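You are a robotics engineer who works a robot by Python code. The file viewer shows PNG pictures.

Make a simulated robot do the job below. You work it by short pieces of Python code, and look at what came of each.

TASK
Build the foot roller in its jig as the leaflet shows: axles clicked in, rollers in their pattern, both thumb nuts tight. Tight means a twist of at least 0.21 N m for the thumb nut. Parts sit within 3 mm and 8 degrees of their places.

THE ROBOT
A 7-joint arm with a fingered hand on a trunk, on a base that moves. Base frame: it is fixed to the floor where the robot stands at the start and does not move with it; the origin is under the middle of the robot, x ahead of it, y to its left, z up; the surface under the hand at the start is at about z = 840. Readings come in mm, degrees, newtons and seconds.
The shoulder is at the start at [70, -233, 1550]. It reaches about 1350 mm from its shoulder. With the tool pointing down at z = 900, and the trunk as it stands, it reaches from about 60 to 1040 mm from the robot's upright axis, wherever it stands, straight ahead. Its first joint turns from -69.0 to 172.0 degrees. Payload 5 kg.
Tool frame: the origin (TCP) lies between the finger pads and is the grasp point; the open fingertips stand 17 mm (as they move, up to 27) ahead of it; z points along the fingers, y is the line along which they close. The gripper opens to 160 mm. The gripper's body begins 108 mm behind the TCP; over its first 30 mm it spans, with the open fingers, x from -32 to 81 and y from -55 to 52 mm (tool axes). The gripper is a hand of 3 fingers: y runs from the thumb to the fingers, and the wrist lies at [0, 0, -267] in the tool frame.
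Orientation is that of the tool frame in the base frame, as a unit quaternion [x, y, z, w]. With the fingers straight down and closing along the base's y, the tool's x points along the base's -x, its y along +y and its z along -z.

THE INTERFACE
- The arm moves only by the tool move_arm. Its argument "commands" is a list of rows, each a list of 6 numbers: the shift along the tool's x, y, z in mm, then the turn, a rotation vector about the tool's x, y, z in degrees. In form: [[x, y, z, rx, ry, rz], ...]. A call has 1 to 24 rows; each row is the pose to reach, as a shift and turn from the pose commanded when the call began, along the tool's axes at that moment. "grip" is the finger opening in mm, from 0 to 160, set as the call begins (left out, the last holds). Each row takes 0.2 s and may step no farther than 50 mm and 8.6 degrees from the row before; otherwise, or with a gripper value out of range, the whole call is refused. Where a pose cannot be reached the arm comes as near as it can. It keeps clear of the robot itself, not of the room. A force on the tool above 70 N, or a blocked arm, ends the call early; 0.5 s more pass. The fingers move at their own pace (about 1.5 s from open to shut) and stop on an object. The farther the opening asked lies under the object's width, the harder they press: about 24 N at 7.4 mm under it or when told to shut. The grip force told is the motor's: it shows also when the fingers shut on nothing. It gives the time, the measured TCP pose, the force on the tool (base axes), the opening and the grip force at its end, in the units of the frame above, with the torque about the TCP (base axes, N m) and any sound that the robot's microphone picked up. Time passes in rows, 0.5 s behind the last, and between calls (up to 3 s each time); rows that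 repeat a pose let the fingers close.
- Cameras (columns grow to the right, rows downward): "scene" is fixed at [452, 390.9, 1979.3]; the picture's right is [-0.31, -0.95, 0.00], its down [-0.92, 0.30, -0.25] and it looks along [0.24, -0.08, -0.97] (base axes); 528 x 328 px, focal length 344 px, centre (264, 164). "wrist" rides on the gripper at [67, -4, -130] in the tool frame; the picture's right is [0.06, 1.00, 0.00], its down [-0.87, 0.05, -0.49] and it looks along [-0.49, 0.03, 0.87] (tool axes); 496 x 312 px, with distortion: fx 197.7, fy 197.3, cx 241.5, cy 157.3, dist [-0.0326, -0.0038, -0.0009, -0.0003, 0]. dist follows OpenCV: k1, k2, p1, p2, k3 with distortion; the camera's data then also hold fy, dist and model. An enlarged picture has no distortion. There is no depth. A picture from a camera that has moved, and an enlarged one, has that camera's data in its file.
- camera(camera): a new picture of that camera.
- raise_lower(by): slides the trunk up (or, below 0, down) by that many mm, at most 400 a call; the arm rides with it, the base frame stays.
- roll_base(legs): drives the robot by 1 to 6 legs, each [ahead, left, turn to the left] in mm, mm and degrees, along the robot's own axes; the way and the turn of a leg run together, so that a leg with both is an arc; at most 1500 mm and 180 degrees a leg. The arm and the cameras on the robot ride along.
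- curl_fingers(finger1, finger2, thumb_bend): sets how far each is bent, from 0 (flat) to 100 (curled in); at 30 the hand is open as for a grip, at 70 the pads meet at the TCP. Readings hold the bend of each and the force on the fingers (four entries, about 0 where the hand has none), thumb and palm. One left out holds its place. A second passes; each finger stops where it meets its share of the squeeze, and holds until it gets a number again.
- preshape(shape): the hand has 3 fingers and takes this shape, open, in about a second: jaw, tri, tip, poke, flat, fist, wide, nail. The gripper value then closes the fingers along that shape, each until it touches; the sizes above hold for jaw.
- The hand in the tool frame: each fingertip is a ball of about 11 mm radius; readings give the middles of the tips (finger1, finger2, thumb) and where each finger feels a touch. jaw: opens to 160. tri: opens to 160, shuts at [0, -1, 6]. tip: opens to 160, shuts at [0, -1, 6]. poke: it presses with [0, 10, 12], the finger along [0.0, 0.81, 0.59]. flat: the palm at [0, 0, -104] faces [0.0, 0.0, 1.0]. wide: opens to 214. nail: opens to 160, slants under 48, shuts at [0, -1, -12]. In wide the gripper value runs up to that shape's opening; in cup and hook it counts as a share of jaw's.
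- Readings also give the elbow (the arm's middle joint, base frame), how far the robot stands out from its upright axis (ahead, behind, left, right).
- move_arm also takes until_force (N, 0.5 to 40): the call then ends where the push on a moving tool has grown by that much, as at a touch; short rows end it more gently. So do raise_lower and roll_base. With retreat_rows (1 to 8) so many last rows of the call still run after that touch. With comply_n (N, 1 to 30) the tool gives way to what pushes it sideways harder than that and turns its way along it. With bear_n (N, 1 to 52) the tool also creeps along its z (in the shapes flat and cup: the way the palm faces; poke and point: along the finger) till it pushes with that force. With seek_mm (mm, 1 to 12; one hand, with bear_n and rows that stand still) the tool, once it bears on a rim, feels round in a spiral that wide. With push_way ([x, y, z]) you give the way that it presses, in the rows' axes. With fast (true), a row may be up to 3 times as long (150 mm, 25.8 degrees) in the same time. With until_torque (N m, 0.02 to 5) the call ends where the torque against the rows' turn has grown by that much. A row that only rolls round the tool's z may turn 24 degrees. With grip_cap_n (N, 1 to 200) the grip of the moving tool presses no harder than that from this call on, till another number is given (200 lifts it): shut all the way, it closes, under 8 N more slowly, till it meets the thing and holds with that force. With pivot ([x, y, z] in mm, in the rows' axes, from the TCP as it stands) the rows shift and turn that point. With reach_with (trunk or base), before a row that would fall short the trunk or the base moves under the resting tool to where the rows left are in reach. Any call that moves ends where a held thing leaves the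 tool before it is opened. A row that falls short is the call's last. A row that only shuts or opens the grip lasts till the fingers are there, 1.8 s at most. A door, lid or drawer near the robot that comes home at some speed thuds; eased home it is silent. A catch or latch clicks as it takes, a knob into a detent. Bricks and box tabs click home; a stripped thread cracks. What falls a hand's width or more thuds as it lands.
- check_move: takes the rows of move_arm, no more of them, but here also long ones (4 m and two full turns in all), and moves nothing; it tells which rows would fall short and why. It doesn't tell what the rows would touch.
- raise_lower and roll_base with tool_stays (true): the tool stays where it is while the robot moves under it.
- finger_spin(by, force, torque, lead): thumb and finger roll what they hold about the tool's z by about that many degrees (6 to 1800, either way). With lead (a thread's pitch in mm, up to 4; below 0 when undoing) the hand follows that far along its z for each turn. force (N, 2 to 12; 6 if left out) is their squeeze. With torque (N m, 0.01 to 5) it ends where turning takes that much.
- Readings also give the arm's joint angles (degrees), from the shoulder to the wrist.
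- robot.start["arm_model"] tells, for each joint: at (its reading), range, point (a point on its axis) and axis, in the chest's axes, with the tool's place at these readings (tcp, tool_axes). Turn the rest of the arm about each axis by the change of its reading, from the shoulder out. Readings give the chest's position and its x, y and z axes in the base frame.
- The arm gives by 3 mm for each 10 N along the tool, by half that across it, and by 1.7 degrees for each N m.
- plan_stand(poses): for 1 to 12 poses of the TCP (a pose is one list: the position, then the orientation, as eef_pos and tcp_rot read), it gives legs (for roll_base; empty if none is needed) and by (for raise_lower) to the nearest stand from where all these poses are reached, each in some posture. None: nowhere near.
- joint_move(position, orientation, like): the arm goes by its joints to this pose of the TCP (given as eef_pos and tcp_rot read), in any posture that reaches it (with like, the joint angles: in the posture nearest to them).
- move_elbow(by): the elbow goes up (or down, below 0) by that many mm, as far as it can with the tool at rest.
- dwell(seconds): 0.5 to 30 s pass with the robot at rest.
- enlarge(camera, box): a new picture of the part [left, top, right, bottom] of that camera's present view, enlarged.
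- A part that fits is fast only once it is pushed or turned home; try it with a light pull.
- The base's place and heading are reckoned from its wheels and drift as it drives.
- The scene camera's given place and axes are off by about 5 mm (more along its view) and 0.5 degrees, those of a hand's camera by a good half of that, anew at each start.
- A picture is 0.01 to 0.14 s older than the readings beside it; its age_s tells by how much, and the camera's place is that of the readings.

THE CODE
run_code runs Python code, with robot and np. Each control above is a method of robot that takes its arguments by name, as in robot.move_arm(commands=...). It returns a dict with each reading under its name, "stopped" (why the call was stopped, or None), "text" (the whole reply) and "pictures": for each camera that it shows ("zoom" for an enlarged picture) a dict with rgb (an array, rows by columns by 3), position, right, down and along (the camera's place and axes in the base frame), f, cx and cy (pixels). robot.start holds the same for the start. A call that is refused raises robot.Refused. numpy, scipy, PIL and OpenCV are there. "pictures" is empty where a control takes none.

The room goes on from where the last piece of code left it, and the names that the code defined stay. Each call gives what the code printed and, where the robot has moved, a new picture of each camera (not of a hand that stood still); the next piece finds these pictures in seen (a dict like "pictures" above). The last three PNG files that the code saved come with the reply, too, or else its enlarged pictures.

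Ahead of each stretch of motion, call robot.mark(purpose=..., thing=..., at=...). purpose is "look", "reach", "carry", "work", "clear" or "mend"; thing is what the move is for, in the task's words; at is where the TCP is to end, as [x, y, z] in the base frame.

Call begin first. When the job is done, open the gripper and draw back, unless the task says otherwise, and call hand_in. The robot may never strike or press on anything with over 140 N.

Request:
begin()

```text
The code runs in /workdir/runs/start0.
t: 0.0
eef_pos: [949.1, -151.4, 1062.6]
tcp_rot: [0.0, 1.0, 0.001, 0.0]
ft_force: [0.2, 0.8, 0.7]
wrist_torque: [0.02, 0.02, 0.03]
finger_gap: 159.9
grasp_force: 0.1
shape: jaw
bend: [30.0, 30.0, 30.0]
finger forces: [0.0, 0.0, 0.0, 0.0, 0.0, 0.1]
fingertips: [[15.4, 89.9, 6.5], [-15.7, 88.9, 7.6], [0.2, -91.8, 4.7]]
joint angles: [40.2, -4.8, -1.3, 75.0, -6.9, -115.2, -79.7]
elbow: [461.6, -186.9, 1147.6]
trunk travel left (down, up): [-940.0, 0.0]
robot x, y, heading: [-0.0, 1.1, -0.3]
stands out: [1005.0, 280.0, 280.0, 311.0]
chest position: [7.4, -3.5, 1549.4]
chest axes: [[1.0, 0.0, -0.005], [0.0, 1.0, 0.0021], [0.005, -0.0021, 1.0]]
at 0 s; pictures: scene, wrist
```

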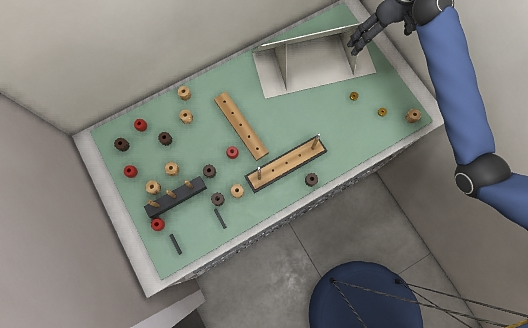

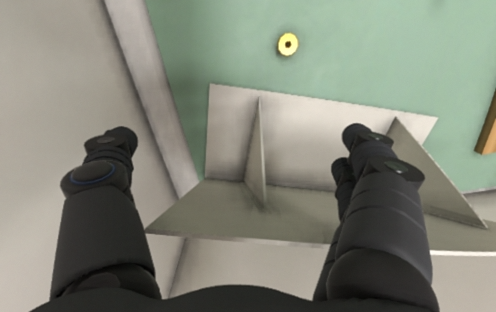

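```python
print(robot.start.keys())
for k,v in robot.start.items():
    if k not in('pictures','text'): print(k,v)
for c,p in robot.start['pictures'].items():
    print(c,{k:(v if k!='rgb' else v.shape) for k,v in p.items()})
r=robot.enlarge(camera='scene',box=[100,60,360,260])
print(r['text'])
r=robot.enlarge(camera='scene',box=[230,0,450,140])
print(r['text'])
```

```text
dict_keys(['stopped', 'text', 't', 'eef_pos', 'tcp_rot', 'ft_force', 'wrist_torque', 'finger_gap', 'grasp_force', 'shape', 'bend', 'finger forces', 'fingertips', 'joint angles', 'elbow', 'trunk travel left (down, up)', 'robot x, y, heading', 'stands out', 'chest position', 'chest axes', 'pictures', 'arm_model'])
stopped None
t 0.0
eef_pos [949.1, -151.4, 1062.6]
tcp_rot [0.0, 1.0, 0.001, 0.0]
ft_force [0.2, 0.8, 0.7]
wrist_torque [0.02, 0.02, 0.03]
finger_gap 159.9
grasp_force 0.1
shape jaw
bend [30.0, 30.0, 30.0]
finger forces [0.0, 0.0, 0.0, 0.0, 0.0, 0.1]
fingertips [[15.4, 89.9, 6.5], [-15.7, 88.9, 7.6], [0.2, -91.8, 4.7]]
joint angles [40.2, -4.8, -1.3, 75.0, -6.9, -115.2, -79.7]
elbow [461.6, -186.9, 1147.6]
trunk travel left (down, up) [-940.0, 0.0]
robot x, y, heading [-0.0, 1.1, -0.3]
stands out [1005.0, 280.0, 280.0, 311.0]
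chest position [7.4, -3.5, 1549.4]
chest axes [[1.0, 0.0, -0.005], [0.0, 1.0, 0.0021], [0.005, -0.0021, 1.0]]
arm_model {'at': [40.16, -4.79, -1.27, 74.98, -6.85, -115.23, -79.75], 'range': [[-66.0, 170.0], [-23.0, 147.0], [-147.0, 147.0], [2.0, 144.0], [-84.0, 84.0], [-115.0, 115.0], [-172.0, 172.0]], 'point': [[62.2, -142.1, 1.2], [62.2, -230.0, 1.3], [171.1, -216.2, -126.4], [453.9, -183.1, -400.1], [852.3, -161.7, -251.1], [935.8, -146.4, -210.2], [936.3, -146.6, -265.2]], 'axis': [[0.0, -1.0, 0.0021], [-0.7609, -0.0013, -0.6488], [0.6466, 0.0819, -0.7585], [0.0711, -0.9964, -0.047], [0.4277, 0.073, -0.901], [0.1781, -0.984, 0.0048], [0.0091, -0.0032, -1.0]], 'slides': [False, False, False, False, False, False, False], 'tcp': [938.2, -147.3, -477.0], 'tool_axes': [[-1.0, -0.0001, -0.0091], [-0.0001, 1.0, -0.0032], [0.0091, -0.0032, -1.0]]}
scene {'position': array([ 452. ,  390.9, 1979.3]), 'right': array([-0.3122, -0.95  ,  0.    ]), 'down': array([-0.9198,  0.3023, -0.2502]), 'along': array([ 0.2377, -0.0781, -0.9682]), 'f': 344.4, 'cx': 264.0, 'cy': 164.0, 'age_s': 0.126, 'rgb': (328, 528, 3)}
wrist {'position': array([ 883.2, -156.2, 1191.9]), 'right': array([-6.37e-02,  9.98e-01,  4.00e-04]), 'down': array([0.8701, 0.0553, 0.4898]), 'along': array([ 0.4888,  0.0316, -0.8717]), 'f': 197.7, 'cx': 241.5, 'cy': 157.3, 'fy': 197.3, 'dist': array([-0.0326, -0.0038, -0.0009, -0.0003,  0.    ]), 'model': 'radial', 'age_s': 0.132, 'rgb': (312, 496, 3)}
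1.64 times; it has an f, cx and cy of its own
2.34 times; it has an f, cx and cy of its own
at 0 s; pictures: 002_zoom.png, 003_zoom.png
```

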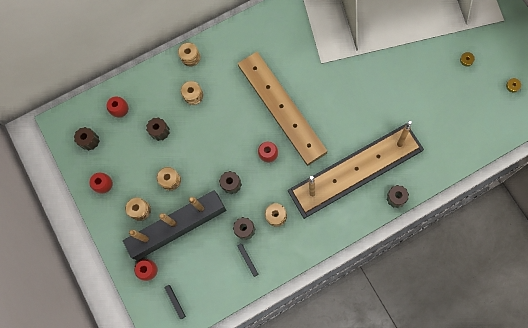

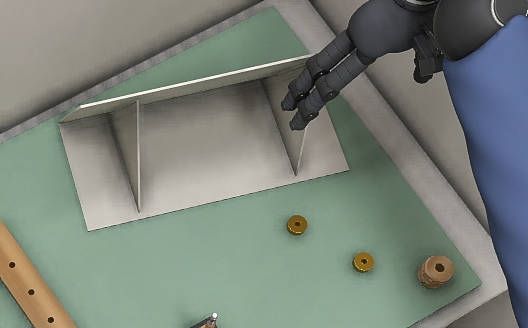

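```python
from PIL import Image
def save(name,rgb,scale=1):
    im=Image.fromarray(np.asarray(rgb).astype(np.uint8))
    if scale!=1: im=im.resize((int(im.width*scale),int(im.height*scale)),Image.LANCZOS)
    im.save(name)
def zoom(cam,box,name,scale=2):
    r=robot.enlarge(camera=cam,box=box); p=r['pictures']['zoom']; save(name,p['rgb'],scale); return p
z1=zoom('scene',[236,125,336,200],'a.png')
z2=zoom('scene',[135,160,235,260],'b.png')
z3=zoom('scene',[205,80,285,170],'c.png')
print({k:(v if k!='rgb' else v.shape) for k,v in z1.items()})
```

```text
{'position': array([ 452. ,  390.9, 1979.3]), 'right': array([-0.3122, -0.95  ,  0.    ]), 'down': array([-0.9198,  0.3023, -0.2502]), 'along': array([ 0.2377, -0.0781, -0.9682]), 'f': 1506.0, 'cx': 167.8, 'cy': 170.6, 'age_s': 0.126, 'rgb': (328, 528, 3)}
at 0 s; pictures: a.png, b.png, c.png
```

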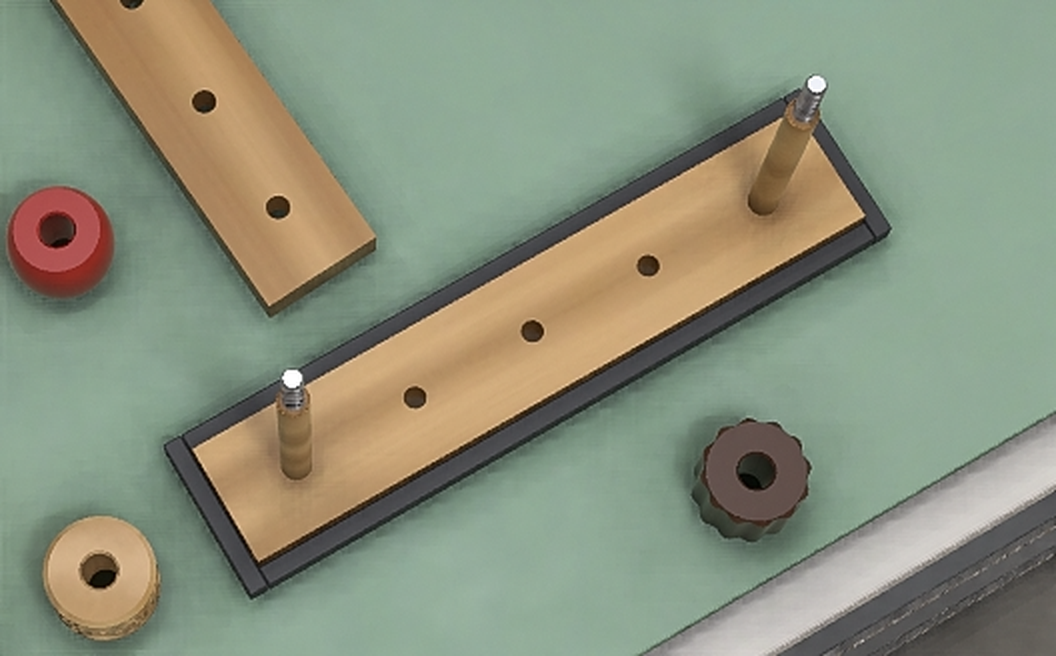

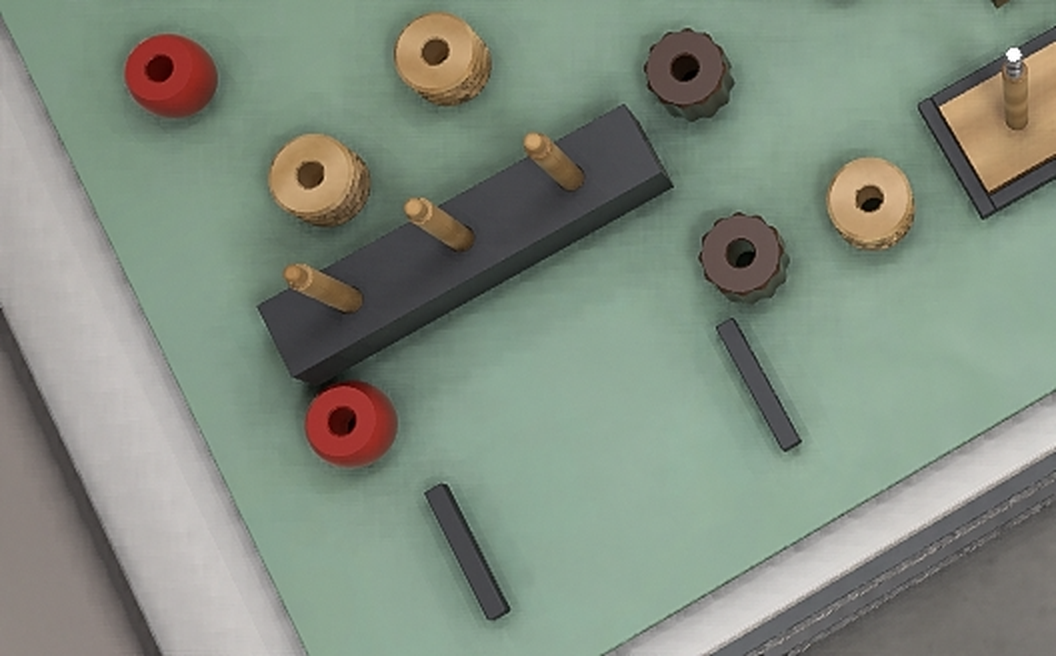

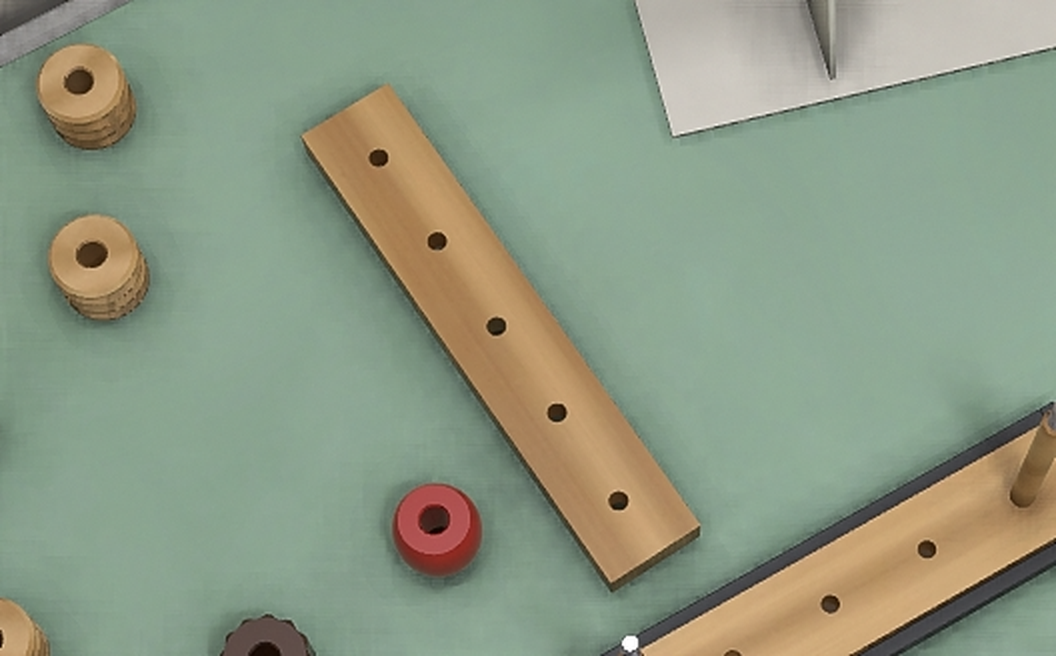

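```python
z4=zoom('scene',[245,10,385,110],'a.png')
z5=zoom('scene',[335,70,445,140],'b.png')
z6=zoom('wrist',[0,0,496,312],'c.png')
```

```text
at 0 s; pictures: a.png, b.png, c.png
```

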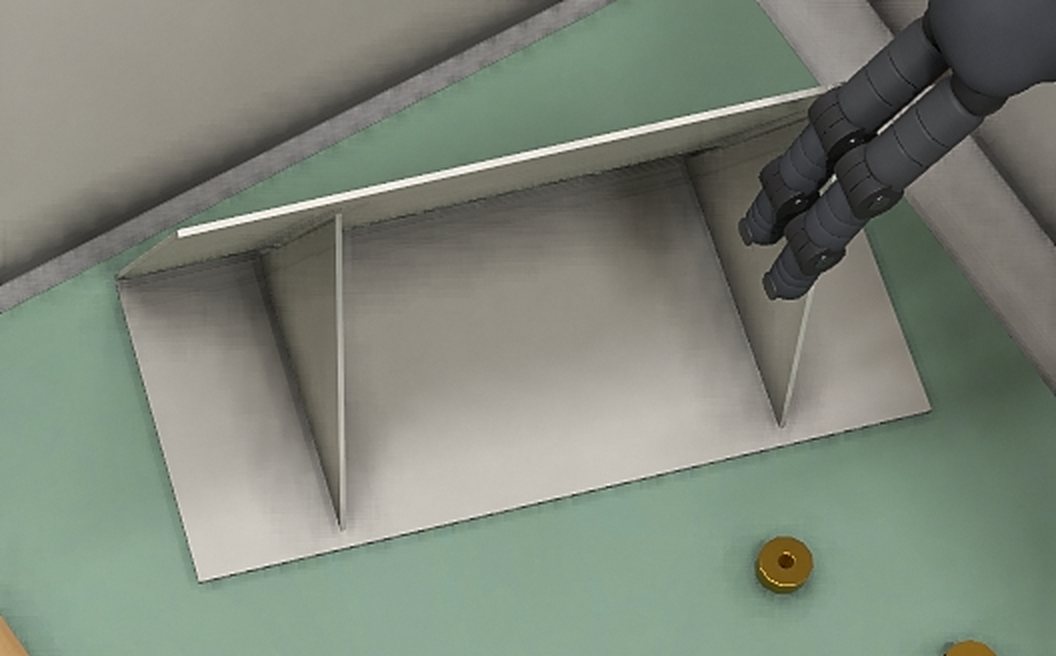

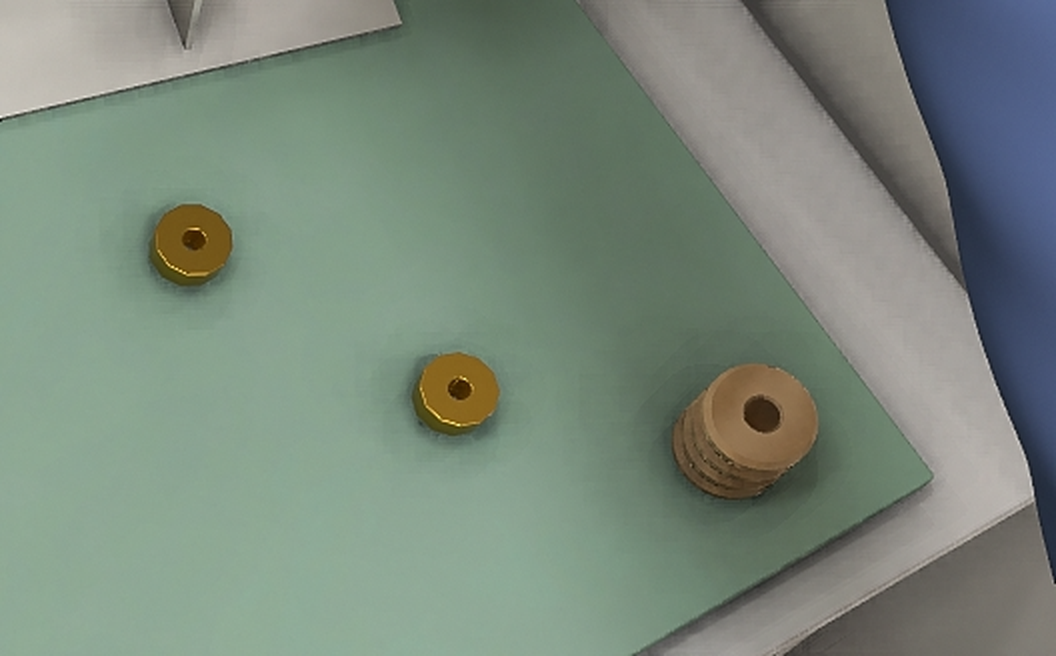

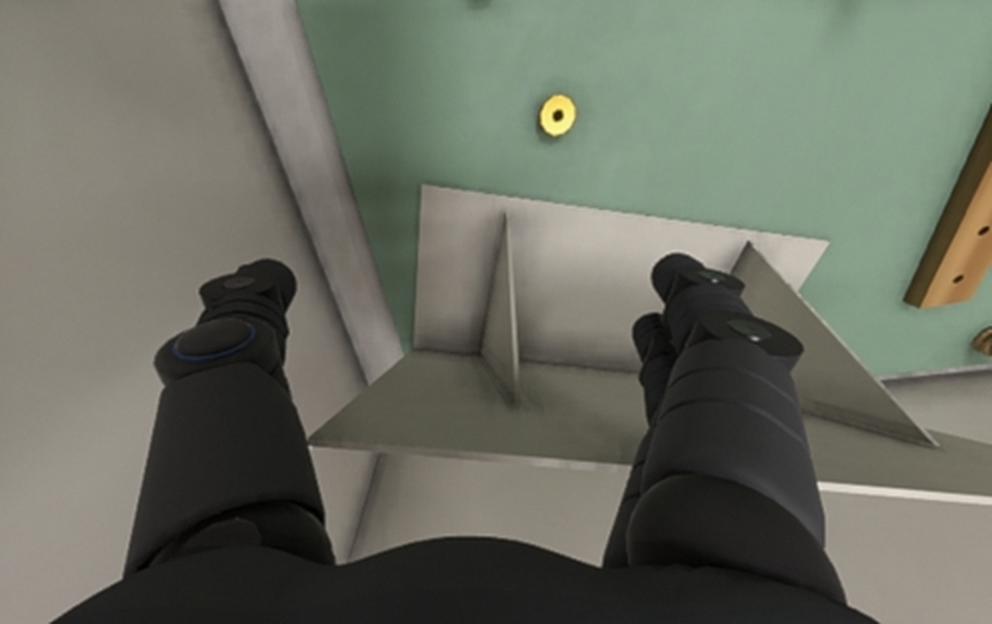

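```python
import cv2
from scipy.spatial.transform import Rotation as Rot
np.set_printoptions(precision=1,suppress=True,linewidth=160)
def ray(p,u,v,s=1):
    # u,v in a picture saved at scale s
    u=(u+0.5)/s-0.5; v=(v+0.5)/s-0.5
    if 'dist' in p and p.get('dist') is not None and np.any(np.asarray(p['dist'])!=0):
        K=np.array([[p['f'],0,p['cx']],[0,p.get('fy',p['f']),p['cy']],[0,0,1.]])
        x,y=cv2.undistortPoints(np.array([[[u,v]]],float),K,np.asarray(p['dist'],float))[0,0]
    else:
        x=(u-p['cx'])/p['f']; y=(v-p['cy'])/p.get('fy',p['f'])
    d=np.asarray(p['along'])+x*np.asarray(p['right'])+y*np.asarray(p['down'])
    return np.asarray(p['position'],float),d/np.linalg.norm(d)
def onz(p,u,v,z,s=1):
    o,d=ray(p,u,v,s); return o+d*(z-o[2])/d[2]
def proj(p,X,s=1):
    X=np.asarray(X,float)-p['position']
    x=X@p['right']/(X@p['along']); y=X@p['down']/(X@p['along'])
    if 'dist' in p and p.get('dist') is not None:
        k1,k2,p1,p2,k3=p['dist']; r2=x*x+y*y; f=1+k1*r2+k2*r2*r2+k3*r2**3
        x,y=x*f+2*p1*x*y+p2*(r2+2*x*x), y*f+p1*(r2+2*y*y)+2*p2*x*y
    u=p['cx']+p['f']*x; v=p['cy']+p.get('fy',p['f'])*y
    return np.array([(u+0.5)*s-0.5,(v+0.5)*s-0.5])
def tri(*obs):
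    A=np.zeros((3,3));b=np.zeros(3)
    for o,d in obs:
        M=np.eye(3)-np.outer(d,d);A+=M;b+=M@o
    X=np.linalg.solve(A,b)
    return X,[float(np.linalg.norm(np.cross(X-o,d))) for o,d in obs]
S0=robot.start['pictures']['scene'];W0=robot.start['pictures']['wrist']
print('stand base corners')
for uv in [(199,582),(931,410),(117,278)]: print(onz(z4,*uv,842,2))
for uv in [(423,184),(829,241),(414,349)]: print(onz(z6,*uv,842,2))
print('tri corners',tri(ray(z4,199,582,2),ray(z6,829,241,2)),tri(ray(z4,931,410,2),ray(z6,423,184,2)))
print('nut',tri(ray(z4,786,561,2),ray(z6,558,116,2)))
print('panel top right',tri(ray(z4,826,88,2),ray(z6,308,443,2)))
print('gusset top',tri(ray(z4,339,214,2),ray(z6,938,445,2)))
for z in (950,1000,1050): print(z,onz(z4,178,234,z,2),onz(z4,826,88,z,2))
print('table corners')
for uv in [(72,136),(147,297),(443,123),(360,0),(300,22)]: print(onz(S0,*uv,840))
print('mat');
for uv in [(90,131),(162,280),(432,121),(341,2)]: print(onz(S0,*uv,840))
print('jig',onz(z1,297,470,855,2),onz(z1,415,397,855,2),onz(z1,532,331,855,2),onz(z1,648,265,855,2),onz(z1,762,205,855,2))
```

```text
stand base corners
[960.4 220.9 842. ]
[ 931.8 -200.   842. ]
[1152.9  206.5  842. ]
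[ 939.5 -205.2  842. ]
[969.3 221.4 842. ]
[1136.5 -219.2  842. ]
tri corners (array([965.6, 221. , 840.2]), [4.092165984943387, 4.092165984943507]) (array([ 941. , -208.7,  823.5]), [1.6729978686134919, 1.6729978686135676])
nut (array([872.6, -86.3, 845.1]), [2.2267947589582846, 2.226794758958302])
panel top right (array([1004.3, -161.1, 1078.7]), [58.87434166160179, 58.874341661602045])
gusset top (array([1029.7,  130. , 1050.8]), [4.96202224637858, 4.962022246378707])
950 [1100.9  186.3  950. ] [1077.2 -164.6  950. ]
1000 [1069.4  196.2 1000. ] [1046.9 -137.6 1000. ]
1050 [1037.9  206.2 1050. ] [1016.5 -110.7 1050. ]
table corners
[1036.8  904.1  840. ]
[439.8 777.6 840. ]
[ 676.5 -347.1  840. ]
[1241.9 -262.4  840. ]
[1221.6   -6.9  840. ]
mat
[1035.5  840.8  840. ]
[474.  721.1 840. ]
[ 695.5 -313.5  840. ]
[1256.5 -188.7  840. ]
jig [684.7 330.2 855. ] [697.8 278.3 855. ] [708.5 227.1 855. ] [719.4 175.6 855. ] [728.5 125.2 855. ]
at 0 s; pictures: none, as the robot has not moved
```

```python
z7=zoom('scene',[80,208,273,328],'a.png')
z8=zoom('scene',[270,130,528,328],'b.png')
z9=zoom('scene',[0,0,528,328],'c.png')
```

```text
at 0 s; pictures: a.png, b.png, c.png
```

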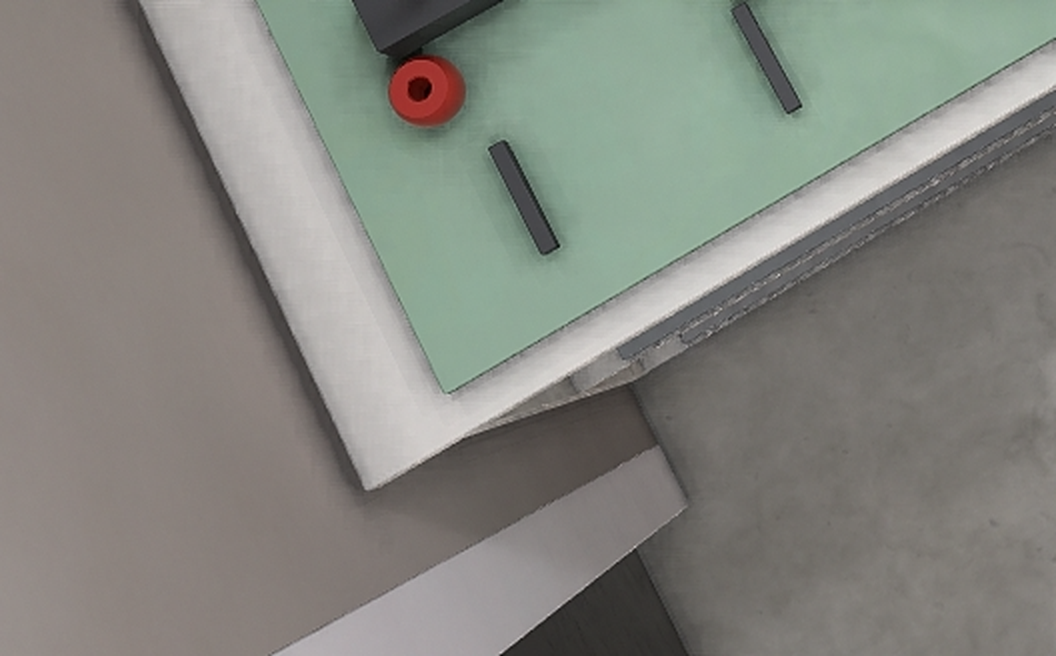

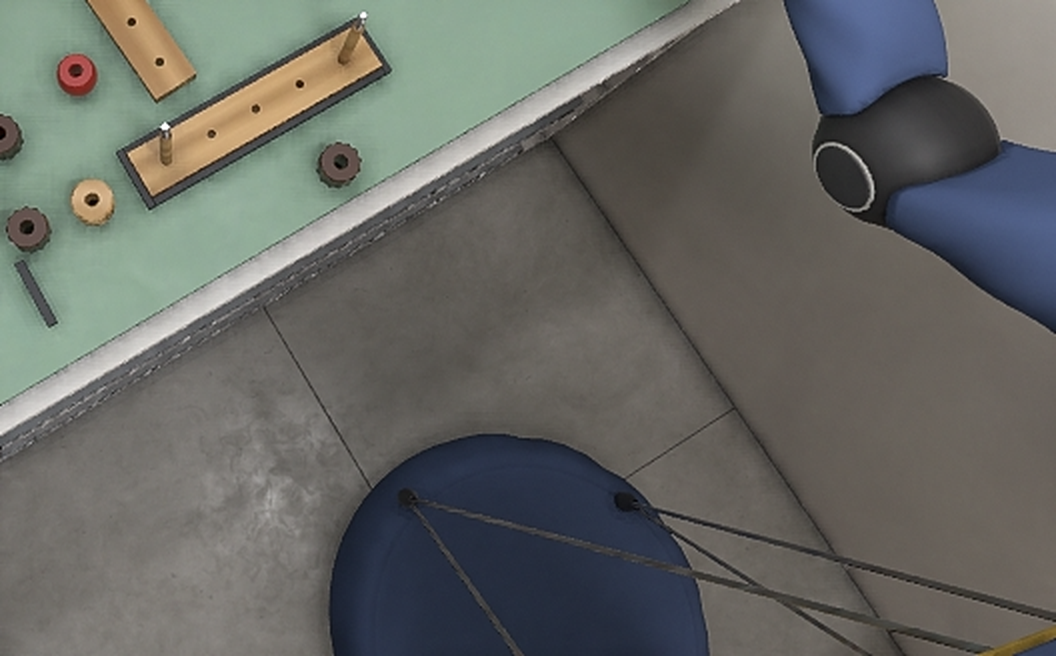

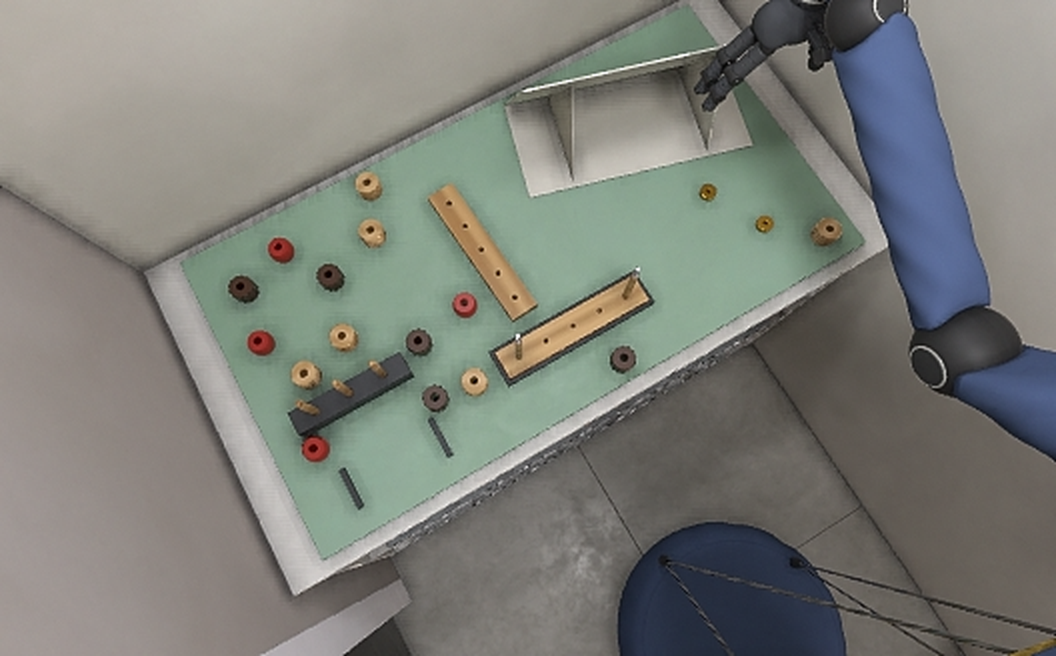

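```python
print('right wall floor',[onz(z8,*uv,0,2) for uv in [(553,140),(736,408),(900,655)]])
print('left wall floor',[onz(z7,*uv,0,2) for uv in [(632,385),(657,446),(688,506),(636,549),(690,655)]])
print('table front floor',[onz(z8,*uv,0,2) for uv in [(265,307),(553,140)]])
# vertical corner far-left
for z in (840,1000,1100,1200,1300): print(z,onz(z9,0,185,z,2),onz(z9,140,270,z,2))
print('table corners',[onz(z9,*uv,840,2) for uv in [(144,272),(294,595),(888,246),(680,3)]])
# wrist corner
print([onz(z6,380,455,z,2) for z in (800,840,900,950)],[onz(z6,348,560,z,2) for z in (950,1000,1050,1100)])
print('panel top',[onz(z6,308,443,z,2) for z in (1060,1080,1100)],[onz(z4,178,234,z,2) for z in (1060,1080,1100)],[onz(z6,990,495,z,2) for z in (1060,1080,1100)])
rol={'w1':(369,183),'w2':(372,231),'w3':(342,335),'w4':(304,372),'w5':(473,379),'w6':(828,230),'r1':(280,247),'r2':(259,341),'r3':(314,448),'r4':(464,302),'d1':(241,287),'d2':(329,275),'d3':(418,340),'d4':(434,397),'d5':(623,357)}
for k,uv in rol.items(): print(k,onz(z9,*uv,875,2))
print('axles',[onz(z2,*uv,865,2) for uv in [(350,301),(462,239),(573,180)]])
print('rail',[onz(z3,*uv,855,2) for uv in [(378,158),(437,241),(497,326),(557,412),(618,500)]])
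for z in (900,910,920,930,940,950): print(z,onz(z1,816,84,z,2),onz(z1,293,378,z,2),onz(z2,292,273,z,2),onz(z2,534,142,z,2))
```

```text
right wall floor [array([ 684.6, -381.1,    0. ]), array([ 161.4, -493.1,    0. ]), array([-268.4, -578.5,    0. ])]
left wall floor [array([441.6, 789. ,   0. ]), array([378.2, 780.7,   0. ]), array([314.9, 766.7,   0. ]), array([292.8, 825.8,   0. ]), array([184.2, 801.5,   0. ])]
table front floor [array([566.9, 203.1,   0. ]), array([ 684.6, -381.1,    0. ])]
840 [1283.9 1122.   840. ] [1043.8  910.7  840. ]
1000 [1167.  1019.3 1000. ] [ 960.7  837.7 1000. ]
1100 [1094.   955.1 1100. ] [ 908.8  792.1 1100. ]
1200 [1021.  891. 1200.] [ 856.8  746.5 1200. ]
1300 [ 948.   826.8 1300. ] [ 804.9  700.8 1300. ]
table corners [array([1038. ,  904.7,  840. ]), array([439.3, 778.5, 840. ]), array([ 676.6, -350. ,  840. ]), array([1261.2, -185.3,  840. ])]
[array([1394.7, -291.3,  800. ]), array([1342.5, -277.5,  840. ]), array([1264.2, -256.8,  900. ]), array([1198.9, -239.6,  950. ])] [array([1420., -300.,  950.]), array([1309. , -270.3, 1000. ]), array([1198.1, -240.5, 1050. ]), array([1087.1, -210.8, 1100. ])]
panel top [array([1047.7, -241.6, 1060. ]), array([1022.7, -228.6, 1080. ]), array([ 997.8, -215.7, 1100. ])] [array([1031.6,  208.2, 1060. ]), array([1018.9,  212.1, 1080. ]), array([1006.3,  216.1, 1100. ])] [array([1069.3,  182.9, 1060. ]), array([1041.1,  131.5, 1080. ]), array([1012.8,   80. , 1100. ])]
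w1 [1060.4  485.   875. ]
w2 [971.5 503.3 875. ]
w3 [808.8 598.  875. ]
w4 [767.8 672.2 875. ]
w5 [670.7 414.  875. ]
w6 [ 728.5 -242.   875. ]
r1 [992.2 660.2 875. ]
r2 [841.6 730.4 875. ]
r3 [643.4 685.8 875. ]
r4 [800.3 390.  875. ]
d1 [942.6 738.7 875. ]
d2 [917.1 592.9 875. ]
d3 [761.4 481.  875. ]
d4 [662.2 482.4 875. ]
d5 [629.  169.8 875. ]
axles [array([700.1, 671.7, 865. ]), array([712.8, 611.4, 865. ]), array([724.3, 551.1, 865. ])]
rail [array([988.4, 362.2, 855. ]), array([938. , 347.6, 855. ]), array([887.4, 333.1, 855. ]), array([837.3, 319. , 855. ]), array([786.9, 304.9, 855. ])]
900 [756.   99.8 900. ] [708.8 323.3 900. ] [714.1 686.1 900. ] [739.8 559.2 900. ]
910 [753.2 102.5 910. ] [706.4 323.9 910. ] [711.6 683.3 910. ] [737.2 557.6 910. ]
920 [750.3 105.2 920. ] [704.  324.5 920. ] [709.2 680.6 920. ] [734.5 556.1 920. ]
930 [747.5 107.9 930. ] [701.7 325.1 930. ] [706.8 677.9 930. ] [731.8 554.5 930. ]
940 [744.7 110.6 940. ] [699.3 325.8 940. ] [704.4 675.1 940. ] [729.2 552.9 940. ]
950 [741.9 113.3 950. ] [696.9 326.4 950. ] [701.9 672.4 950. ] [726.5 551.4 950. ]
at 0 s; pictures: none, as the robot has not moved
```

```python
AM=robot.start['arm_model']
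def fk(q,chest_p=None,chest_R=None):
    pts=[np.array(p,float) for p in AM['point']];ax=[np.array(a,float)/np.linalg.norm(a) for a in AM['axis']]
    tcp=np.array(AM['tcp'],float);R=np.array(AM['tool_axes'],float).T
    for i in range(7):
        Ri=Rot.from_rotvec(ax[i]*np.radians(q[i]-AM['at'][i])).as_matrix()
        for j in range(i+1,7):
            pts[j]=pts[i]+Ri@(pts[j]-pts[i]);ax[j]=Ri@ax[j]
        tcp=pts[i]+Ri@(tcp-pts[i]);R=Ri@R
    if chest_p is not None:
        pts=[chest_p+chest_R@p for p in pts];tcp=chest_p+chest_R@tcp;R=chest_R@R
    return tcp,R,pts
st=robot.start
cp=np.array(st['chest position']);cR=np.array(st['chest axes']).T
t,R,pts=fk(st['joint angles'],cp,cR);print(t,R,pts)
def Rdown(yaw):
    # yaw 0: tool x=-X, y=+Y ; positive yaw turns about base z
    return Rot.from_euler('z',yaw,degrees=True).as_matrix()@np.diag([-1.,1,-1])
def quat(R): return Rot.from_matrix(R).as_quat().round(5).tolist()
from scipy.optimize import least_squares
lo=np.array([r[0] for r in AM['range']]);hi=np.array([r[1] for r in AM['range']])
def ik(P,R,q0,cp,cR,w=0.02,margin=2):
    q0=np.clip(q0,lo+margin+.01,hi-margin-.01)
    def f(q):
        t,Rr,_=fk(q,cp,cR)
        return np.r_[t-P,np.degrees(Rot.from_matrix(Rr@R.T).as_rotvec())*5,w*(q-q0)]
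    s=least_squares(f,q0,bounds=(lo+margin,hi-margin))
    return s.x,np.linalg.norm(s.fun[:6]),fk(s.x,cp,cR)[2][3]
TH=np.radians(11.9);U=np.array([np.cos(TH),np.sin(TH),0]);V=np.array([-np.sin(TH),np.cos(TH),0])
def chest(u,v,h,z=1549):
    Rz=Rot.from_euler('z',h,degrees=True).as_matrix()
    return u*U+v*V+Rz@np.array([7,-3,0])+[0,0,z],Rz
for (u,v,h) in [(100,250,12),(150,270,12),(100,300,20)]:
    c=chest(u,v,h);print('stand',u,v,h,c[0])
    for nm,P,yaw in [('look',[1100,-20,1160],180),('look',[1100,-20,1160],-179),('jig hi',[708,227,1050],12),('jig lo',[708,227,900],12),('rack',[700,672,1000],12),('w1',[1060,485,865],12),('w3',[808,598,865],12),('r2',[841,730,865],12),('d5',[629,170,865],12),('nut',[780,-160,850],12),('rail',[887,333,850],-74)]:
        q0=np.array([20,20,-20,90,0,-90,-80+(170 if nm=='look' else 0)])
        q,e,el=ik(np.array(P,float),Rdown(yaw),q0,*c)
        print(nm,q,round(e,1),'elbow u,v,z',round(el@U),round(el@V),round(el[2]))
print(robot.plan_stand(poses=[[1100,-20,1160]+quat(Rdown(180)),[708,227,1050]+quat(Rdown(12)),[700,672,1000]+quat(Rdown(12)),[841,730,865]+quat(Rdown(12)),[780,-160,850]+quat(Rdown(12)),[629,170,865]+quat(Rdown(12))])['text'])
```

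```text
[ 943.7 -149.4 1068.2] [[-1. -0.  0.]
 [-0.  1. -0.]
 [-0. -0. -1.]] [array([  69.6, -145.6, 1550. ]), array([  69.6, -233.5, 1549.9]), array([ 178. , -219.4, 1421.8]), array([ 459.6, -185.6, 1146.9]), array([ 858.5, -164.3, 1294.4]), array([ 942.2, -149. , 1335. ]), array([ 942.5, -149.1, 1280. ])]
stand 100 250 12 [  53.8  263.8 1549. ]
look [  49.3   12.5   10.6   65.1    0.  -113.    85.6] 22.8 elbow u,v,z 610 -111 1224
look [  49.3   12.5   10.6   65.1    0.  -113.    84.6] 22.8 elbow u,v,z 610 -111 1224
jig hi [   3.7   -0.5   -5.8  122.5   -0.  -113.   -84.2] 77.9 elbow u,v,z 246 25 993
jig lo [   4.1   -0.5   -5.8  109.1    0.1 -113.   -84.2] 2.8 elbow u,v,z 250 25 993
rack [  26.2  -18.7  -32.7   81.5    0.1 -113.   -53. ] 2.8 elbow u,v,z 432 216 1094
w1 [ 59.2 -11.9  -6.9  14.6  -0.4 -74.8 -75.9] 0.1 elbow u,v,z 661 138 1304
w3 [ 28.5 -14.4 -26.3  66.6   7.7 -98.5 -68. ] 0.0 elbow u,v,z 459 172 1093
r2 [ 51.9 -21.  -28.4  26.4 -47.4 -75.5 -10. ] 4.4 elbow u,v,z 599 235 1259
d5 [  -5.7    3.6   -6.3  115.9    8.9 -110.3  -91.7] 0.0 elbow u,v,z 155 -15 989
nut [   9.6    4.9   31.8   95.3   -3.5 -106.4 -118.7] 0.0 elbow u,v,z 298 -52 1007
rail [  25.9   -0.8  -19.8   74.6   39.9 -102.6  -25. ] 0.0 elbow u,v,z 449 38 1062
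stand 150 270 12 [  98.6  293.6 1549. ]
look [  43.    12.8   13.4   75.     0.  -113.    83.5] 46.9 elbow u,v,z 621 -96 1179
look [  43.    12.8   13.4   75.     0.  -113.    82.5] 46.9 elbow u,v,z 621 -96 1179
jig hi [  -1.9   -0.    -4.2  128.5   -0.  -113.   -85.8] 80.2 elbow u,v,z 241 39 988
jig lo [  -1.3   -0.    -4.2  114.9    0.1 -113.   -85.8] 5.4 elbow u,v,z 248 39 988
rack [  20.5  -15.7  -35.2   90.4    0.  -113.   -51.9] 19.9 elbow u,v,z 438 209 1061
w1 [ 44.3  -9.6  -9.4  43.2   0.6 -88.6 -77.2] 0.0 elbow u,v,z 634 136 1183
w3 [  23.   -11.5  -28.6   76.2    8.3 -102.1  -67.6] 0.0 elbow u,v,z 466 166 1061
r2 [ 34.2 -21.  -27.8  53.4   5.3 -93.  -60.9] 0.0 elbow u,v,z 540 254 1142
d5 [ -11.     4.2   -4.6  120.7   10.  -109.9  -94.1] 0.0 elbow u,v,z 152 -2 993
nut [   6.7    3.9   35.8   99.2   -3.  -107.2 -123.1] 0.0 elbow u,v,z 318 -24 1000
rail [  20.8    2.5  -21.1   83.3   39.2 -105.6  -23.1] 0.0 elbow u,v,z 455 25 1039
stand 100 300 20 [  43.6  313.7 1549. ]
look [  45.2   21.2   19.7   67.6    0.  -113.    81.4] 29.4 elbow u,v,z 623 -78 1212
look [  45.2   21.2   19.7   67.6    0.  -113.    80.4] 29.4 elbow u,v,z 623 -78 1212
jig hi [  -0.1   -0.1    8.4  126.6   -0.  -113.   -90.4] 79.7 elbow u,v,z 241 79 989
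jig lo [   0.5    0.     8.4  113.1    0.1 -113.   -90.4] 4.8 elbow u,v,z 246 79 989
rack [  21.9  -10.9  -24.6   92.2    0.  -113.   -55.2] 22.8 elbow u,v,z 421 232 1055
w1 [ 46.7  -1.9  -1.7  40.1  -0.4 -87.2 -79. ] 0.0 elbow u,v,z 630 160 1195
w3 [  24.4   -6.7  -18.3   76.7    8.6 -102.3  -71. ] 0.0 elbow u,v,z 453 192 1060
r2 [ 36.1 -14.4 -19.3  55.    8.4 -93.7 -66.5] 0.0 elbow u,v,z 526 278 1136
d5 [  -9.6    2.3    8.3  118.8   10.8 -110.2  -99.9] 0.0 elbow u,v,z 152 43 991
nut [   8.9    7.6   45.9   94.2   -4.5 -106.2 -124.1] 0.0 elbow u,v,z 328 -6 1009
rail [  21.4    6.2  -10.3   81.1   40.  -105.   -27.7] 0.0 elbow u,v,z 448 59 1045
legs: [[225.0, 375.0, 0.0]]
by: -100.0
at 0 s; pictures: scene, wrist
```

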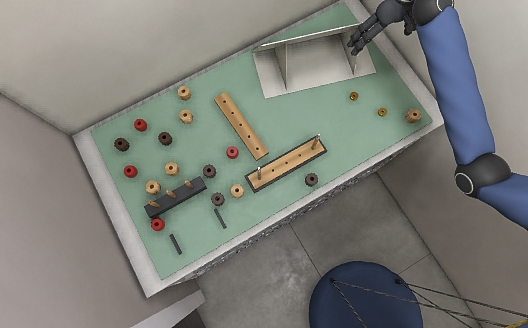

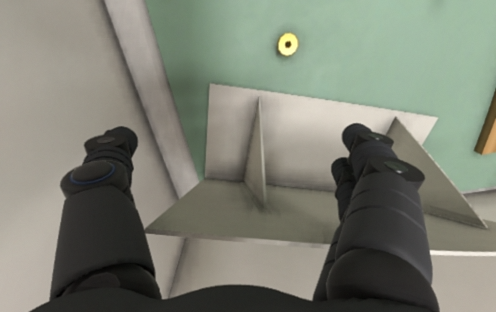

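```python
def swivel(pts):
    s,e,w=pts[1],pts[3],pts[4]
    a=(w-s)/np.linalg.norm(w-s);d=np.array([0,0,-1.]);d-=a*(d@a);d/=np.linalg.norm(d);r=np.cross(d,a)
    x=e-s;return np.degrees(np.arctan2(x@r,x@d))
def ik_sw(P,R,q0,cp,cR,sw):
    def f(q):
        t,Rr,pts=fk(q,cp,cR)
        return np.r_[t-P,np.degrees(Rot.from_matrix(Rr@R.T).as_rotvec())*5,(swivel(pts)-sw)]
    s=least_squares(f,q0,max_nfev=60)
    q=s.x.copy();q[6]=(q[6]+180)%360-180
    return q,np.linalg.norm(s.fun),fk(s.x,cp,cR)[2][3]
print(swivel(pts))
import time;t0=time.time()
for (u,v,h) in [(150,290,12)]:
    c=chest(u,v,h);print('stand',u,v,h,c[0])
    for nm,P,yaw in [('look',[1100,-20,1160],180),('jig hi',[708,227,1050],12),('rack',[700,672,1030],12),('r2',[841,730,865],12),('nut',[780,-160,850],12)]:
        q=np.array([20,0,0,90,0,-90,-80+(170 if nm=='look' else 0)],float)
        print(nm)
        for sw in (0,15,30,45,60,75,90):
            q,e,el=ik_sw(np.array(P,float),Rdown(yaw),q,*c,sw)
            print('  ',sw,q,round(e,1),'OK' if np.all(q>lo) and np.all(q<hi) else '--','elbow u,v,z',round(el@U),round(el@V),round(el[2]))
print(time.time()-t0)
```

```text
-2.9644251988410115
stand 150 290 12 [  94.4  313.2 1549. ]
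look
   0 [  45.3   14.3   13.7   73.     0.  -120.3   82.3] 0.0 -- elbow u,v,z 633 -90 1198
   15 [  45.4   20.6   -0.5   71.4   28.4 -122.1   62.6] 0.0 -- elbow u,v,z 622 -140 1210
   30 [  48.3   26.7  -15.5   67.3   53.1 -127.7   45.6] 0.0 -- elbow u,v,z 624 -186 1244
   45 [  53.2   32.   -31.5   62.5   71.7 -136.6   33.5] 0.0 -- elbow u,v,z 630 -224 1287
   60 [  59.2   36.2  -48.3   58.    84.7 -147.9   26.2] 0.0 -- elbow u,v,z 638 -252 1334
   75 [  65.9   38.9  -65.9   54.    94.2 -160.4   22.5] 0.0 -- elbow u,v,z 646 -269 1380
   90 [  73.1   40.   -84.1   50.4  101.9 -173.5   21.1] 0.0 -- elbow u,v,z 656 -275 1425
jig hi
   0 [   7.1   -0.4   -2.   124.6    0.  -131.9  -88. ] 0.0 -- elbow u,v,z 329 61 998
   15 [   8.6   10.8  -12.7  124.4   18.7 -132.5  -92.9] 0.0 -- elbow u,v,z 342 -41 1010
   30 [  12.7   21.4  -24.3  124.    37.  -134.   -97.4] 0.0 -- elbow u,v,z 372 -134 1043
   45 [  19.5   30.8  -37.6  123.3   54.6 -136.4 -101.4] 0.0 -- elbow u,v,z 415 -212 1096
   60 [  29.6   38.5  -53.5  122.4   71.2 -139.8 -104.4] 0.0 -- elbow u,v,z 468 -269 1165
   75 [  43.    43.4  -72.3  121.4   86.8 -143.8 -106.3] 0.0 -- elbow u,v,z 525 -303 1244
   90 [  58.3   44.7  -92.9  120.4  101.4 -148.3 -107. ] 0.0 -- elbow u,v,z 583 -311 1328
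rack
   0 [  22.   -16.1  -33.7   93.1   -0.  -120.3  -53. ] 0.0 -- elbow u,v,z 451 232 1068
   15 [  28.    -9.8  -45.7   92.2   26.7 -121.8  -68.2] 0.0 -- elbow u,v,z 503 179 1080
   30 [  35.7   -5.4  -57.6   90.    50.5 -126.3  -81.2] 0.0 -- elbow u,v,z 562 141 1112
   45 [  44.1   -2.5  -69.4   87.1   69.9 -133.3  -90.5] 0.0 -- elbow u,v,z 620 116 1159
   60 [  52.6   -1.   -81.3   84.2   85.1 -142.2  -96.1] 0.0 -- elbow u,v,z 670 104 1217
   75 [  61.    -1.   -93.2   81.5   97.4 -152.1  -98.5] 0.0 -- elbow u,v,z 711 105 1279
   90 [  69.    -2.5 -105.1   79.   108.  -162.4  -98.6] 0.0 -- elbow u,v,z 740 118 1344
r2
   0 [ 39.9 -18.7 -20.7  46.4 -55.2 -90.   -7.2] 0.0 OK elbow u,v,z 586 250 1169
   15 [ 48.1 -16.6 -31.8  36.9 -73.8 -75.8  16.5] 0.0 OK elbow u,v,z 639 236 1220
   30 [ 53.1 -15.  -45.1  34.  -77.7 -61.9  26. ] 0.0 OK elbow u,v,z 665 228 1252
   45 [ 57.4 -13.9 -58.8  33.4 -78.6 -47.9  33.1] 0.0 OK elbow u,v,z 684 224 1279
   60 [ 61.6 -13.3 -72.7  34.1 -77.7 -34.   39.3] 0.0 OK elbow u,v,z 699 222 1306
   75 [ 65.8 -13.2 -86.7  35.8 -75.4 -20.3  45.7] 0.0 OK elbow u,v,z 712 223 1334
   90 [  70.2  -13.6 -100.5   38.4  -71.5   -7.3   52.6] 0.0 OK elbow u,v,z 723 226 1364
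nut
   0 [   7.1    5.3   36.    97.8    0.  -106.9 -126.4] 0.0 OK elbow u,v,z 321 -18 1002
   15 [   3.7   13.8   21.6   96.3   37.5 -109.  -149. ] 0.0 OK elbow u,v,z 292 -92 1012
   30 [   3.2   23.4    8.5   93.    66.6 -114.8 -165.2] 0.0 OK elbow u,v,z 289 -172 1041
   45 [   4.3   32.6   -4.1   89.8   86.  -123.  -173.3] 0.0 -- elbow u,v,z 295 -244 1081
   60 [   7.    41.2  -17.4   87.2   99.6 -132.2 -176. ] 0.0 -- elbow u,v,z 310 -305 1129
   75 [  12.2   48.8  -32.8   85.   110.4 -141.7 -175.5] 0.0 -- elbow u,v,z 334 -353 1182
   90 [  21.    55.   -51.5   83.   119.8 -151.1 -173. ] 0.0 -- elbow u,v,z 368 -386 1237
1.1244893074035645
at 0 s; pictures: none, as the robot has not moved
```

```python
def scan(P,R,c,sws=(0,20,40,60,75,90,105,120,140)):
    out=[]
    for sw in sws:
        best=None
        for q0 in ([40,20,-sw,80,-60,-40,0],[20,10,-sw*.8,90,10,-100,-80],[70,30,-sw,70,-70,0,60]):
            q,e,el=ik_sw(np.array(P,float),R,np.array(q0,float),*c,sw)
            if e<0.5:
                m=min(np.min((q-lo)[:6]),np.min((hi-q)[:6]))
                if best is None or m>best[0]: best=(m,q,el)
        if best and best[0]>0: out.append((sw,)+best)
    return out
t0=time.time()
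for (u,v,h,z) in [(200,340,12,1549)]:
    c=chest(u,v,h,z);print('stand',u,v,h,c[0])
    for nm,P,yaw in [('look',[1100,-20,1150],180),('jig hi',[708,227,1050],12),('jig lo',[708,227,880],12),('rack',[700,672,1030],12),('r2',[841,730,865],12),('w2',[971,503,865],12),('rail',[887,333,850],-74),('d5',[629,170,865],12),('nut',[780,-160,850],12)]:
        print(nm)
        for sw,m,q,el in scan(P,Rdown(yaw),c):
            print('  ',sw,q,round(m),'elbow u,v,z',round(el@U),round(el@V),round(el[2]))
print(time.time()-t0)
```

```text
stand 200 340 12 [ 133.1  372.5 1549. ]
look
   105 [  96.9   50.3 -110.    66.9  -78.4   10.  -151.2] 6 elbow u,v,z 655 -302 1587
   120 [ 106.8   47.1 -130.6   69.9  -67.2   20.3 -145.2] 16 elbow u,v,z 663 -284 1646
jig hi
   105 [  90.9   52.3 -112.7  128.5  -72.1  -12.7   74. ] 12 elbow u,v,z 641 -316 1544
   120 [ 105.7   45.9 -133.6  129.   -57.7  -10.2   75.8] 13 elbow u,v,z 672 -277 1639
jig lo
   0 [  -6.5   -0.5    3.8  118.2    0.  -111.9  -93.9] 3 elbow u,v,z 246 109 988
   20 [  -4.7   14.4  -13.   117.5   34.3 -113.6 -107.6] 1 elbow u,v,z 265 -25 1003
   90 [ 53.4  51.5 -84.5 114.9 -77.  -29.6  58.7] 7 elbow u,v,z 578 -309 1330
   105 [  71.    50.1 -108.6  115.9  -64.3  -24.7   62.1] 20 elbow u,v,z 634 -300 1415
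   120 [  85.3   44.4 -129.6  116.7  -51.6  -20.6   66.1] 17 elbow u,v,z 689 -265 1495
rack
   90 [ 79.8   5.4 -97.3  96.6 -82.8 -10.7  91.1] 1 elbow u,v,z 823 92 1449
   105 [  89.4    3.1 -109.6   98.3  -70.5   -3.1   94.7] 14 elbow u,v,z 832 113 1534
   120 [  98.3   -1.  -121.2   99.9  -57.6    3.4   99.4] 22 elbow u,v,z 827 150 1615
   140 [ 108.9   -9.1 -135.4  101.5  -39.4   10.1  107.3] 12 elbow u,v,z 798 223 1706
r2
   0 [ 25.5 -15.1 -28.   70.3  -0.  -99.8 -58.5] 8 elbow u,v,z 533 270 1080
   75 [ 64.   -3.  -86.8  56.5 -78.6 -23.6  56.4] 5 elbow u,v,z 774 174 1310
   90 [  70.5   -3.5 -100.5   58.9  -72.   -11.6   62.3] 12 elbow u,v,z 794 179 1360
   105 [  76.9   -5.5 -113.9   61.4  -64.1   -0.8   69.4] 18 elbow u,v,z 808 195 1412
   120 [  83.    -8.7 -126.8   64.   -54.5    8.7   77.6] 14 elbow u,v,z 814 222 1463
   140 [  90.   -14.7 -143.3   67.2  -38.8   18.5   90.7] 4 elbow u,v,z 807 273 1523
w2
   0 [  26.3   -6.1  -11.7   74.    -0.  -101.2  -76.8] 14 elbow u,v,z 552 174 1068
   20 [  35.5   -2.5  -33.6   61.6   78.6 -107.5 -138.6] 5 elbow u,v,z 622 152 1114
   75 [ 62.4  15.7 -78.7  61.4 -79.4 -24.3  40.8] 5 elbow u,v,z 762 -9 1304
   90 [ 69.6  15.9 -94.5  63.7 -72.2 -12.8  46.5] 12 elbow u,v,z 786 -10 1358
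   105 [  76.8   14.4 -110.    66.   -63.8   -2.3   53.3] 20 elbow u,v,z 806 2 1415
   120 [  83.5   11.2 -124.9   68.4  -53.9    6.8   61.3] 22 elbow u,v,z 821 29 1469
   140 [  90.9    4.8 -143.6   71.3  -38.1   16.2   73.8] 3 elbow u,v,z 832 84 1532
rail
   0 [  12.3   -0.8   -2.9   93.4    0.  -106.    -1. ] 9 elbow u,v,z 429 116 1010
   20 [  17.1    9.8  -23.5   90.1   51.9 -110.   -33.9] 5 elbow u,v,z 469 26 1030
   75 [ 52.4  34.2 -71.7  85.1 -82.3 -29.4 129.9] 2 elbow u,v,z 663 -179 1267
   90 [ 63.5  35.4 -90.5  87.  -72.4 -20.2 134.4] 12 elbow u,v,z 700 -188 1339
   105 [  74.5   33.8 -109.1   88.7  -62.   -11.9  140.1] 22 elbow u,v,z 737 -175 1412
   120 [  84.2   29.4 -126.3   90.2  -50.9   -4.9  146.7] 21 elbow u,v,z 770 -141 1480
   140 [  93.7   20.4 -146.3   91.9  -34.9    2.3  156.6] 1 elbow u,v,z 804 -68 1557
d5
   0 [ -15.7   -3.    10.2  124.6    0.  -108.9 -100.6] 6 elbow u,v,z 156 128 999
   20 [ -15.6   13.1   -6.2  124.1   33.4 -110.2 -112.1] 5 elbow u,v,z 161 -17 1012
   40 [ -10.1   28.1  -23.3  122.9   62.8 -113.8 -120.9] 1 elbow u,v,z 218 -145 1050
   90 [ 38.9  58.2 -74.  122.  -77.5 -36.1  55.9] 7 elbow u,v,z 485 -351 1304
   105 [  60.9   58.3 -102.9  122.8  -64.4  -32.3   58.7] 20 elbow u,v,z 552 -351 1387
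   120 [  79.4   53.  -128.2  123.4  -51.4  -29.1   62.2] 19 elbow u,v,z 622 -323 1463
nut
   0 [   5.9    5.6   42.5   98.6    0.  -107.1 -132.8] 8 elbow u,v,z 358 26 1000
   20 [   0.7   16.9   24.    96.2   47.8 -110.6 -161.1] 4 elbow u,v,z 313 -72 1019
   75 [  0.3  59.1  -8.   91.3 -83.4 -30.9   1.8] 1 elbow u,v,z 310 -373 1259
   90 [  7.   68.3 -26.2  93.  -72.8 -22.3   6. ] 11 elbow u,v,z 332 -409 1334
   105 [ 28.7  75.5 -58.7  94.6 -61.9 -14.7  11.3] 22 elbow u,v,z 371 -429 1411
   120 [  69.7   76.4 -110.4   95.9  -50.6   -8.3   17.4] 33 elbow u,v,z 422 -430 1482
15.184683322906494
at 0 s; pictures: none, as the robot has not moved
```

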